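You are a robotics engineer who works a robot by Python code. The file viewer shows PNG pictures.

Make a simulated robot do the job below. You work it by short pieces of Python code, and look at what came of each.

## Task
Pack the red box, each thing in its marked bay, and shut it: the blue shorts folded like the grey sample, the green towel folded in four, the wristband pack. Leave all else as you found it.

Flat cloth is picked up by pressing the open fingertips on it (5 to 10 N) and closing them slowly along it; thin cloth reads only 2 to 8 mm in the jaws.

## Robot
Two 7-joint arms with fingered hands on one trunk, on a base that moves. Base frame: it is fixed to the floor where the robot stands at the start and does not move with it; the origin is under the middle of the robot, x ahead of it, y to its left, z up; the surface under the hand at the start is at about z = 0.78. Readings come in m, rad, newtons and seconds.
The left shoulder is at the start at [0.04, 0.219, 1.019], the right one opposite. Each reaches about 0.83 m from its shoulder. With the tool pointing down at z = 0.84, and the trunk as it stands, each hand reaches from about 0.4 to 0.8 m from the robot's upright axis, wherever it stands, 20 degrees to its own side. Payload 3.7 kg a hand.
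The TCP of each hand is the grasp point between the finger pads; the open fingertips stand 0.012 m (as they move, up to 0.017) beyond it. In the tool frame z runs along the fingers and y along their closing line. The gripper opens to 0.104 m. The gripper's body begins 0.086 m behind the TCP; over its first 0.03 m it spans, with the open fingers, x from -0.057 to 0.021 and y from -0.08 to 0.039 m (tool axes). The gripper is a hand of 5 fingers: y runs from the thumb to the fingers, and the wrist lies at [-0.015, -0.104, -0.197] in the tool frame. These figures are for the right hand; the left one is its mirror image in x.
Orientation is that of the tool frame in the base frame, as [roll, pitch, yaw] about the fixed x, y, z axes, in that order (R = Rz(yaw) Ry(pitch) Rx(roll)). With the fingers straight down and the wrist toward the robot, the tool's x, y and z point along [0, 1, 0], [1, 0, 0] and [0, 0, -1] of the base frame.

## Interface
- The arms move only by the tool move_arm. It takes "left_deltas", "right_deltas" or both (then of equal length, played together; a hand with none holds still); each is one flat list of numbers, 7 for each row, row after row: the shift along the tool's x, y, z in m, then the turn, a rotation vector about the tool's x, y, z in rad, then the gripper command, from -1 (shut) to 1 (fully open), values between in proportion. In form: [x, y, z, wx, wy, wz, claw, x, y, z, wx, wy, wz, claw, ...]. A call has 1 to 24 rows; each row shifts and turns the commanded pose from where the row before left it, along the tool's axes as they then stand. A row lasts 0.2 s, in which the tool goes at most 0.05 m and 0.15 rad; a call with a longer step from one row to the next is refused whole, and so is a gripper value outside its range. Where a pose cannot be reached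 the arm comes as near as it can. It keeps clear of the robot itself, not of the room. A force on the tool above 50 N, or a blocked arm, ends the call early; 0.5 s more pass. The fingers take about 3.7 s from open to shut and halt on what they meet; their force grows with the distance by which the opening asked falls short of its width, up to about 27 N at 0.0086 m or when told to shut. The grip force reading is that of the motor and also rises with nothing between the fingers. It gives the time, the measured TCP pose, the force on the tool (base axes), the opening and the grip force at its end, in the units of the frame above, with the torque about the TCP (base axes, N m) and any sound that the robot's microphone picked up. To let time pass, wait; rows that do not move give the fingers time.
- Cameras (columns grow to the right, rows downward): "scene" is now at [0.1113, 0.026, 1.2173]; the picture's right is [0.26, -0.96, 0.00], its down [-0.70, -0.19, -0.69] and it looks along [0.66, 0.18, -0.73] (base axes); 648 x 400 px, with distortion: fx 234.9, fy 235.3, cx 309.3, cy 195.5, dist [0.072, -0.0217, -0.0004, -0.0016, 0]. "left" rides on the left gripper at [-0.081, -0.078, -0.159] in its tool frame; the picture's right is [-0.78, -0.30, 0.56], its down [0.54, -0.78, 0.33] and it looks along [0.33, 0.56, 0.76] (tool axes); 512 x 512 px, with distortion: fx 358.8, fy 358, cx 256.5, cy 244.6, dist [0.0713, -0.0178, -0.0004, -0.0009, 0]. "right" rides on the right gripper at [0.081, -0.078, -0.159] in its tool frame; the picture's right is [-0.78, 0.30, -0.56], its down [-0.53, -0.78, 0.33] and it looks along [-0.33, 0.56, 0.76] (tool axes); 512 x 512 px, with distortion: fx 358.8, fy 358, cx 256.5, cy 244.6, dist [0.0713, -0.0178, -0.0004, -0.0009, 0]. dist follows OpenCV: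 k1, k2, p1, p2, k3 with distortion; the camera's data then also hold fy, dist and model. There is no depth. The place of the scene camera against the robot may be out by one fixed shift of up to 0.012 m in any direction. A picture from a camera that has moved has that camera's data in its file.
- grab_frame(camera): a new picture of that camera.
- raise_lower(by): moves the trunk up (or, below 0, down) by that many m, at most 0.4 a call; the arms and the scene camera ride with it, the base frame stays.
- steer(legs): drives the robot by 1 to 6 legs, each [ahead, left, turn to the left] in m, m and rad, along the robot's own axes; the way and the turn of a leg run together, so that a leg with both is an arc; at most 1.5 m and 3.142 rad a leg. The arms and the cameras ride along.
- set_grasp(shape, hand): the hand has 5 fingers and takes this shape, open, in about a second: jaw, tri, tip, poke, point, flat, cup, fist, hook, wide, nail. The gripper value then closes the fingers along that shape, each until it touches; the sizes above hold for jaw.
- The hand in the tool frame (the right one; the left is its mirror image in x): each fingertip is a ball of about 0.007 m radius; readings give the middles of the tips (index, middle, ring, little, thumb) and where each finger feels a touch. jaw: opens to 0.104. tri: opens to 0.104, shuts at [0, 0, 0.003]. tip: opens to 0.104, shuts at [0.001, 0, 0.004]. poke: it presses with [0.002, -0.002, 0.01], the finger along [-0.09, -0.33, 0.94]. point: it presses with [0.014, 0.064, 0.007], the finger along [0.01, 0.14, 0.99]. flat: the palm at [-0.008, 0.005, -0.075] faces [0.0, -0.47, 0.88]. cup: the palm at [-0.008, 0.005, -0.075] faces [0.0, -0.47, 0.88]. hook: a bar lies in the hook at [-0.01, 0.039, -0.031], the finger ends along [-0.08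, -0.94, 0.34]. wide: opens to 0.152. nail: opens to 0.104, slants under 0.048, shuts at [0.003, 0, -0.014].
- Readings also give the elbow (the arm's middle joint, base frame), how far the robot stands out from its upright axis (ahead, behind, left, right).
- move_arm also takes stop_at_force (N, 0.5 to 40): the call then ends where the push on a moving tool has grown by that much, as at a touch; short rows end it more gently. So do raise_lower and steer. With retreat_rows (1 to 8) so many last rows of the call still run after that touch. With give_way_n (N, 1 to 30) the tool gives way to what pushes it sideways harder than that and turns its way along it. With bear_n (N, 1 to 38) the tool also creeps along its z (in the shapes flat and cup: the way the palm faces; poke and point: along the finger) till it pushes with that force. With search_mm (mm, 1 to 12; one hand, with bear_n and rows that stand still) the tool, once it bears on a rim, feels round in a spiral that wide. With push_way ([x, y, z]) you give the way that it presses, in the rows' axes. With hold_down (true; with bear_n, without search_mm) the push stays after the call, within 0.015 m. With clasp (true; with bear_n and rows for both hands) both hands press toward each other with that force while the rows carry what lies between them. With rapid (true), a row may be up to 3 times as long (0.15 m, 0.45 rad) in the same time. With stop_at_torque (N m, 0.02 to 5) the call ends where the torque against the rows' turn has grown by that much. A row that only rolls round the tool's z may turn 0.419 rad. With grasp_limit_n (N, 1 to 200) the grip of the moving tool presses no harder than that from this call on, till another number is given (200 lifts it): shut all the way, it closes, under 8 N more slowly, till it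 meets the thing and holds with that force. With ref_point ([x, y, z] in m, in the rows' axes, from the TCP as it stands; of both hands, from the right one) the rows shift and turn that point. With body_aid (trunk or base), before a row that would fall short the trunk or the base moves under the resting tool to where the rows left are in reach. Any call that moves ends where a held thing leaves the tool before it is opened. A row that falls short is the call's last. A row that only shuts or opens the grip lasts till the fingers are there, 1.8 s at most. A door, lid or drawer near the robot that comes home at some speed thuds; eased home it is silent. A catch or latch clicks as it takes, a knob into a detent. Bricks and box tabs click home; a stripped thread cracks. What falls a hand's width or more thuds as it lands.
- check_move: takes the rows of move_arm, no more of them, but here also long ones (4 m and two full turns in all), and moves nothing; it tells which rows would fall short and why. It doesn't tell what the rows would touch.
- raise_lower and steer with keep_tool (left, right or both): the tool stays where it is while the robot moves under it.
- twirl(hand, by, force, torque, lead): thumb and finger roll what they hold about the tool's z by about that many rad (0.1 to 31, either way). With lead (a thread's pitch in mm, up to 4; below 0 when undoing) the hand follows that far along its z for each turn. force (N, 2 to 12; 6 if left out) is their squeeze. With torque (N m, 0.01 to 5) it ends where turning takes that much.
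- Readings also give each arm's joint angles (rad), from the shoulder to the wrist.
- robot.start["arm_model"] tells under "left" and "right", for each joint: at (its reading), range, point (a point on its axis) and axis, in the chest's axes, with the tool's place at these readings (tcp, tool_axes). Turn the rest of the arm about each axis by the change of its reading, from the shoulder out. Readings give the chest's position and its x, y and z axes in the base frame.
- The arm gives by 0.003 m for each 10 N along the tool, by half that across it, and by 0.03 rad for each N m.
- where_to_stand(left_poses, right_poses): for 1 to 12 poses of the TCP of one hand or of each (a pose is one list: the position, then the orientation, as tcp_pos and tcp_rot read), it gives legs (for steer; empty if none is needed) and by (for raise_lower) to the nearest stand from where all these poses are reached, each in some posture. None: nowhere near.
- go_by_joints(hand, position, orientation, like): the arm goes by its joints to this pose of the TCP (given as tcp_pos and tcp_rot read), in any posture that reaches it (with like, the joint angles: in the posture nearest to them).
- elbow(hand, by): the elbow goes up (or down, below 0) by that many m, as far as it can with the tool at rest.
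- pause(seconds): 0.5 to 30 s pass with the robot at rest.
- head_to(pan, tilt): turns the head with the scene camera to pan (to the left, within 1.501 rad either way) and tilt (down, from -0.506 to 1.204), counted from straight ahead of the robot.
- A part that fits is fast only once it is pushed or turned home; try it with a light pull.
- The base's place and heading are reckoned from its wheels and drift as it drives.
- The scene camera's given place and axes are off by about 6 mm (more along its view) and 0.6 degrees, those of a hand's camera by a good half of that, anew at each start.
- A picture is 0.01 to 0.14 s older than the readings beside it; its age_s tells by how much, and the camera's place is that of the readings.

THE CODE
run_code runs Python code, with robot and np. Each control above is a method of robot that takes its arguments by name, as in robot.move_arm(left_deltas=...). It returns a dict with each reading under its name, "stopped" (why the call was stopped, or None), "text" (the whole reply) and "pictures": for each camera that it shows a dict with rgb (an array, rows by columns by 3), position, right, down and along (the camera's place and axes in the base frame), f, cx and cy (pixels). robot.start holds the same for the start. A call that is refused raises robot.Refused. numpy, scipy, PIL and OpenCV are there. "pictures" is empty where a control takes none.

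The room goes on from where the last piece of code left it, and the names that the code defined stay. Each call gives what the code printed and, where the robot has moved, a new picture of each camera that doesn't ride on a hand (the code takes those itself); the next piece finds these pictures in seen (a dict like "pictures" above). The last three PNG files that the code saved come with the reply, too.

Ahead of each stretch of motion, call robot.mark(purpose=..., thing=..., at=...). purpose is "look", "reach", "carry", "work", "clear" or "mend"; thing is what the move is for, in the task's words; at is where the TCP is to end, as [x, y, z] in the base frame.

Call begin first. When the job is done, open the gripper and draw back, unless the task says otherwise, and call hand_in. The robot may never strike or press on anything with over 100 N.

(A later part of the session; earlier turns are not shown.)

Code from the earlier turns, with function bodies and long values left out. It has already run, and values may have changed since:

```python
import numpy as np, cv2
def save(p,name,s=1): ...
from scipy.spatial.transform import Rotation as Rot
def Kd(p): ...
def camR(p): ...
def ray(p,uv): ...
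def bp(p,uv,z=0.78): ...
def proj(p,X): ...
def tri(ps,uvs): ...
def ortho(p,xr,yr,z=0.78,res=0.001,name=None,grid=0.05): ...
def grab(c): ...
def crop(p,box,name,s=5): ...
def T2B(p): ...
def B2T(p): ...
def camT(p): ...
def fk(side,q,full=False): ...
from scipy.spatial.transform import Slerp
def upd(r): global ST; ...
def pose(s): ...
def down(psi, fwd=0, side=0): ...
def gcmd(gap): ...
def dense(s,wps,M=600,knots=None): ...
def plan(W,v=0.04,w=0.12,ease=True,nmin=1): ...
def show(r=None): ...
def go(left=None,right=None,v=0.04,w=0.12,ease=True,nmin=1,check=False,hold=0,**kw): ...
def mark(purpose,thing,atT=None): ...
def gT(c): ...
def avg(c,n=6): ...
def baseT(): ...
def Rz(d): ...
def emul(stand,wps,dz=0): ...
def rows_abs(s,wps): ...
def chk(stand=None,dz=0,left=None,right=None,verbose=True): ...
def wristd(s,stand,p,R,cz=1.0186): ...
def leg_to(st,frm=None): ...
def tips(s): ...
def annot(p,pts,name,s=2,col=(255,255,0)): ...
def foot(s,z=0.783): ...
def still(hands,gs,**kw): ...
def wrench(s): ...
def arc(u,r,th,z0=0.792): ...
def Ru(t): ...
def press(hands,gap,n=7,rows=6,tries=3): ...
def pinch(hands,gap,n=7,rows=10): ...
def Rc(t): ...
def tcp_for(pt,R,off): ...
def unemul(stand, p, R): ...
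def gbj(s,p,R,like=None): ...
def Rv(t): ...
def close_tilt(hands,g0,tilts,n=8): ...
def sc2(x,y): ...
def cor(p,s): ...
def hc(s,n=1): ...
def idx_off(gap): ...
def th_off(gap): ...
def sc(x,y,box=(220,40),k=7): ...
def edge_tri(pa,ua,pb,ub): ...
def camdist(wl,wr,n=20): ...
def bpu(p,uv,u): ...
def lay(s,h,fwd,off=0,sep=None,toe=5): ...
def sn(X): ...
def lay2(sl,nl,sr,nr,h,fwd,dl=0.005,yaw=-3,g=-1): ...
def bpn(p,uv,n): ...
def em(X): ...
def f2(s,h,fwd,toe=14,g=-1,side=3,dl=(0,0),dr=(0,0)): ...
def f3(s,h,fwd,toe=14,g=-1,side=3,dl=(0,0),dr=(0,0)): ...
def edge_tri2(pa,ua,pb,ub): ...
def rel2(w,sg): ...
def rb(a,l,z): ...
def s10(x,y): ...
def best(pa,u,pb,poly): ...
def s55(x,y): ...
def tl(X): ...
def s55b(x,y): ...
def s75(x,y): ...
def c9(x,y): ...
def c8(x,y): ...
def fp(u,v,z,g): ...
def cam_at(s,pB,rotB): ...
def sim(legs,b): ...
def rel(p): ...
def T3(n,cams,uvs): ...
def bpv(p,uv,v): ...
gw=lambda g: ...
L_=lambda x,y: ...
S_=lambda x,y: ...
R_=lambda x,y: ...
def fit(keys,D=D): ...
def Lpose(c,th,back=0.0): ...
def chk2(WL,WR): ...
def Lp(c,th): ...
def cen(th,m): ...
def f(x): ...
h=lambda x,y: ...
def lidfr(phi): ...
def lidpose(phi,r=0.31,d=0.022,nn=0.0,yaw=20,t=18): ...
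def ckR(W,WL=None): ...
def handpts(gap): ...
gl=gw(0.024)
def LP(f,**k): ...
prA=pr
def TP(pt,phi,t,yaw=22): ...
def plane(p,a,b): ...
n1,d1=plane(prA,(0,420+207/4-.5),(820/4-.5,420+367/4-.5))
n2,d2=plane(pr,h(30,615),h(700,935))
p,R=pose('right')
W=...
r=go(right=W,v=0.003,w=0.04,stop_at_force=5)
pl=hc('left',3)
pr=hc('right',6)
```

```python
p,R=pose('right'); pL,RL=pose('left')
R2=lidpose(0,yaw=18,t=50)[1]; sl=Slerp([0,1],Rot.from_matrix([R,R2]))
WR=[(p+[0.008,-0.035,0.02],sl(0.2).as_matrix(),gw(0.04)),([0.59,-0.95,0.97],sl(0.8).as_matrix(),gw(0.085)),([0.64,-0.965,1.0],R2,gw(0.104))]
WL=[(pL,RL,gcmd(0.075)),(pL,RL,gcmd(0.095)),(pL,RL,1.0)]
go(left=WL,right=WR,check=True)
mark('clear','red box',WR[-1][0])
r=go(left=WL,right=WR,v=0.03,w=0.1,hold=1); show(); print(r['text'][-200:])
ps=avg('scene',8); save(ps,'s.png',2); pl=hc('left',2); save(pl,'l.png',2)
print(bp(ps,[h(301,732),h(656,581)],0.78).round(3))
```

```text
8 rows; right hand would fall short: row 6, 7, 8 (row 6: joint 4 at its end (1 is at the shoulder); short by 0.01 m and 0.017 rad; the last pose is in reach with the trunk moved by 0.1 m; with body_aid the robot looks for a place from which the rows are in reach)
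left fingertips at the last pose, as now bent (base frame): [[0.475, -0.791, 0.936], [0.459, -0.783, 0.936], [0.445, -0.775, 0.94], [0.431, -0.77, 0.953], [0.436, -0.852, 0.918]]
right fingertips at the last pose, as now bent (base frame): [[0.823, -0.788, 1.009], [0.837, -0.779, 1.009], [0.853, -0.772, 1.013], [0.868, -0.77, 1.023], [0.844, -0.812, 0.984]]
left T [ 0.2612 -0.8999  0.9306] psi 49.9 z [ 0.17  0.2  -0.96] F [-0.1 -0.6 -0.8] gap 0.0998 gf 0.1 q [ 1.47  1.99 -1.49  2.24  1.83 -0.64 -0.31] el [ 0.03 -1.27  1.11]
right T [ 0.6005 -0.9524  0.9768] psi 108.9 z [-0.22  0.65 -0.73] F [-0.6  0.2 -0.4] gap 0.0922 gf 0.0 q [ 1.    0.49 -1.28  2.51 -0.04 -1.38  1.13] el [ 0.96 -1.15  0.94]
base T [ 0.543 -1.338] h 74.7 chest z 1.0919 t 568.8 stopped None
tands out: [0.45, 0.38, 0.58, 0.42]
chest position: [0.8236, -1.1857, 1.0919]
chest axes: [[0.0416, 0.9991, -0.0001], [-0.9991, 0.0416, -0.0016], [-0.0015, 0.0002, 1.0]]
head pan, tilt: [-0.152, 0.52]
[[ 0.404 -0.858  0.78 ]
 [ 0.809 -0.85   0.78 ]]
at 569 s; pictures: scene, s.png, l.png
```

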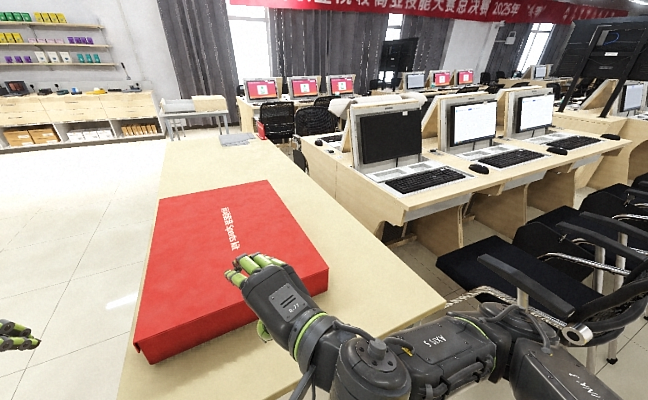

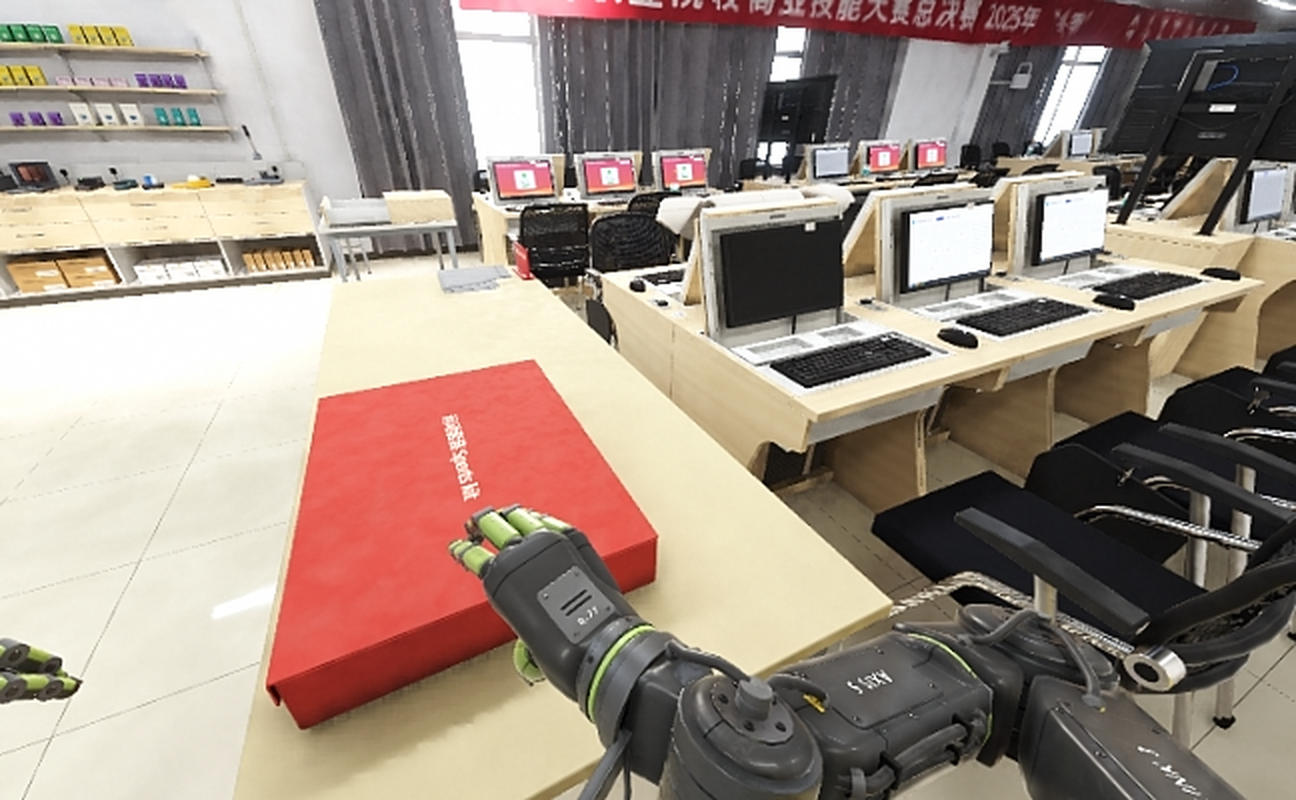

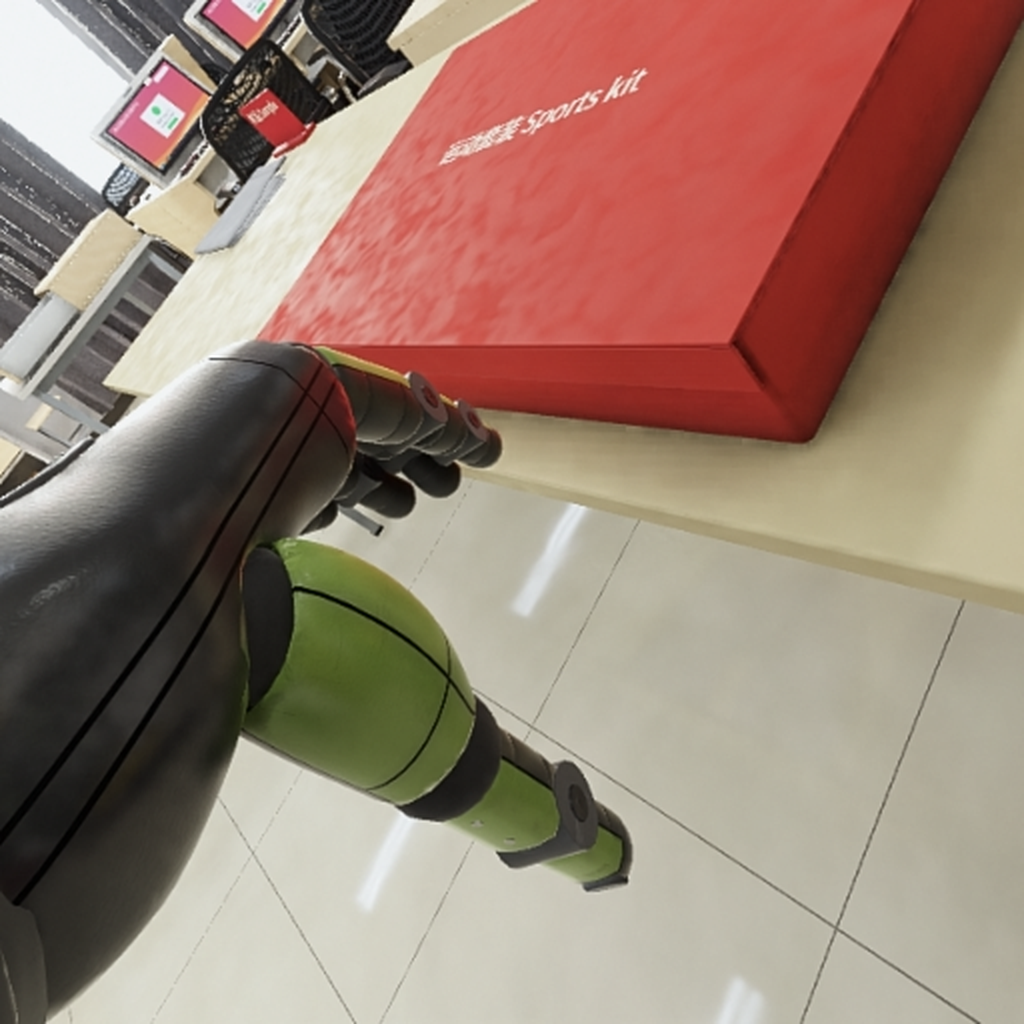

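Request:
hand_in()

```text
Handed in.
```

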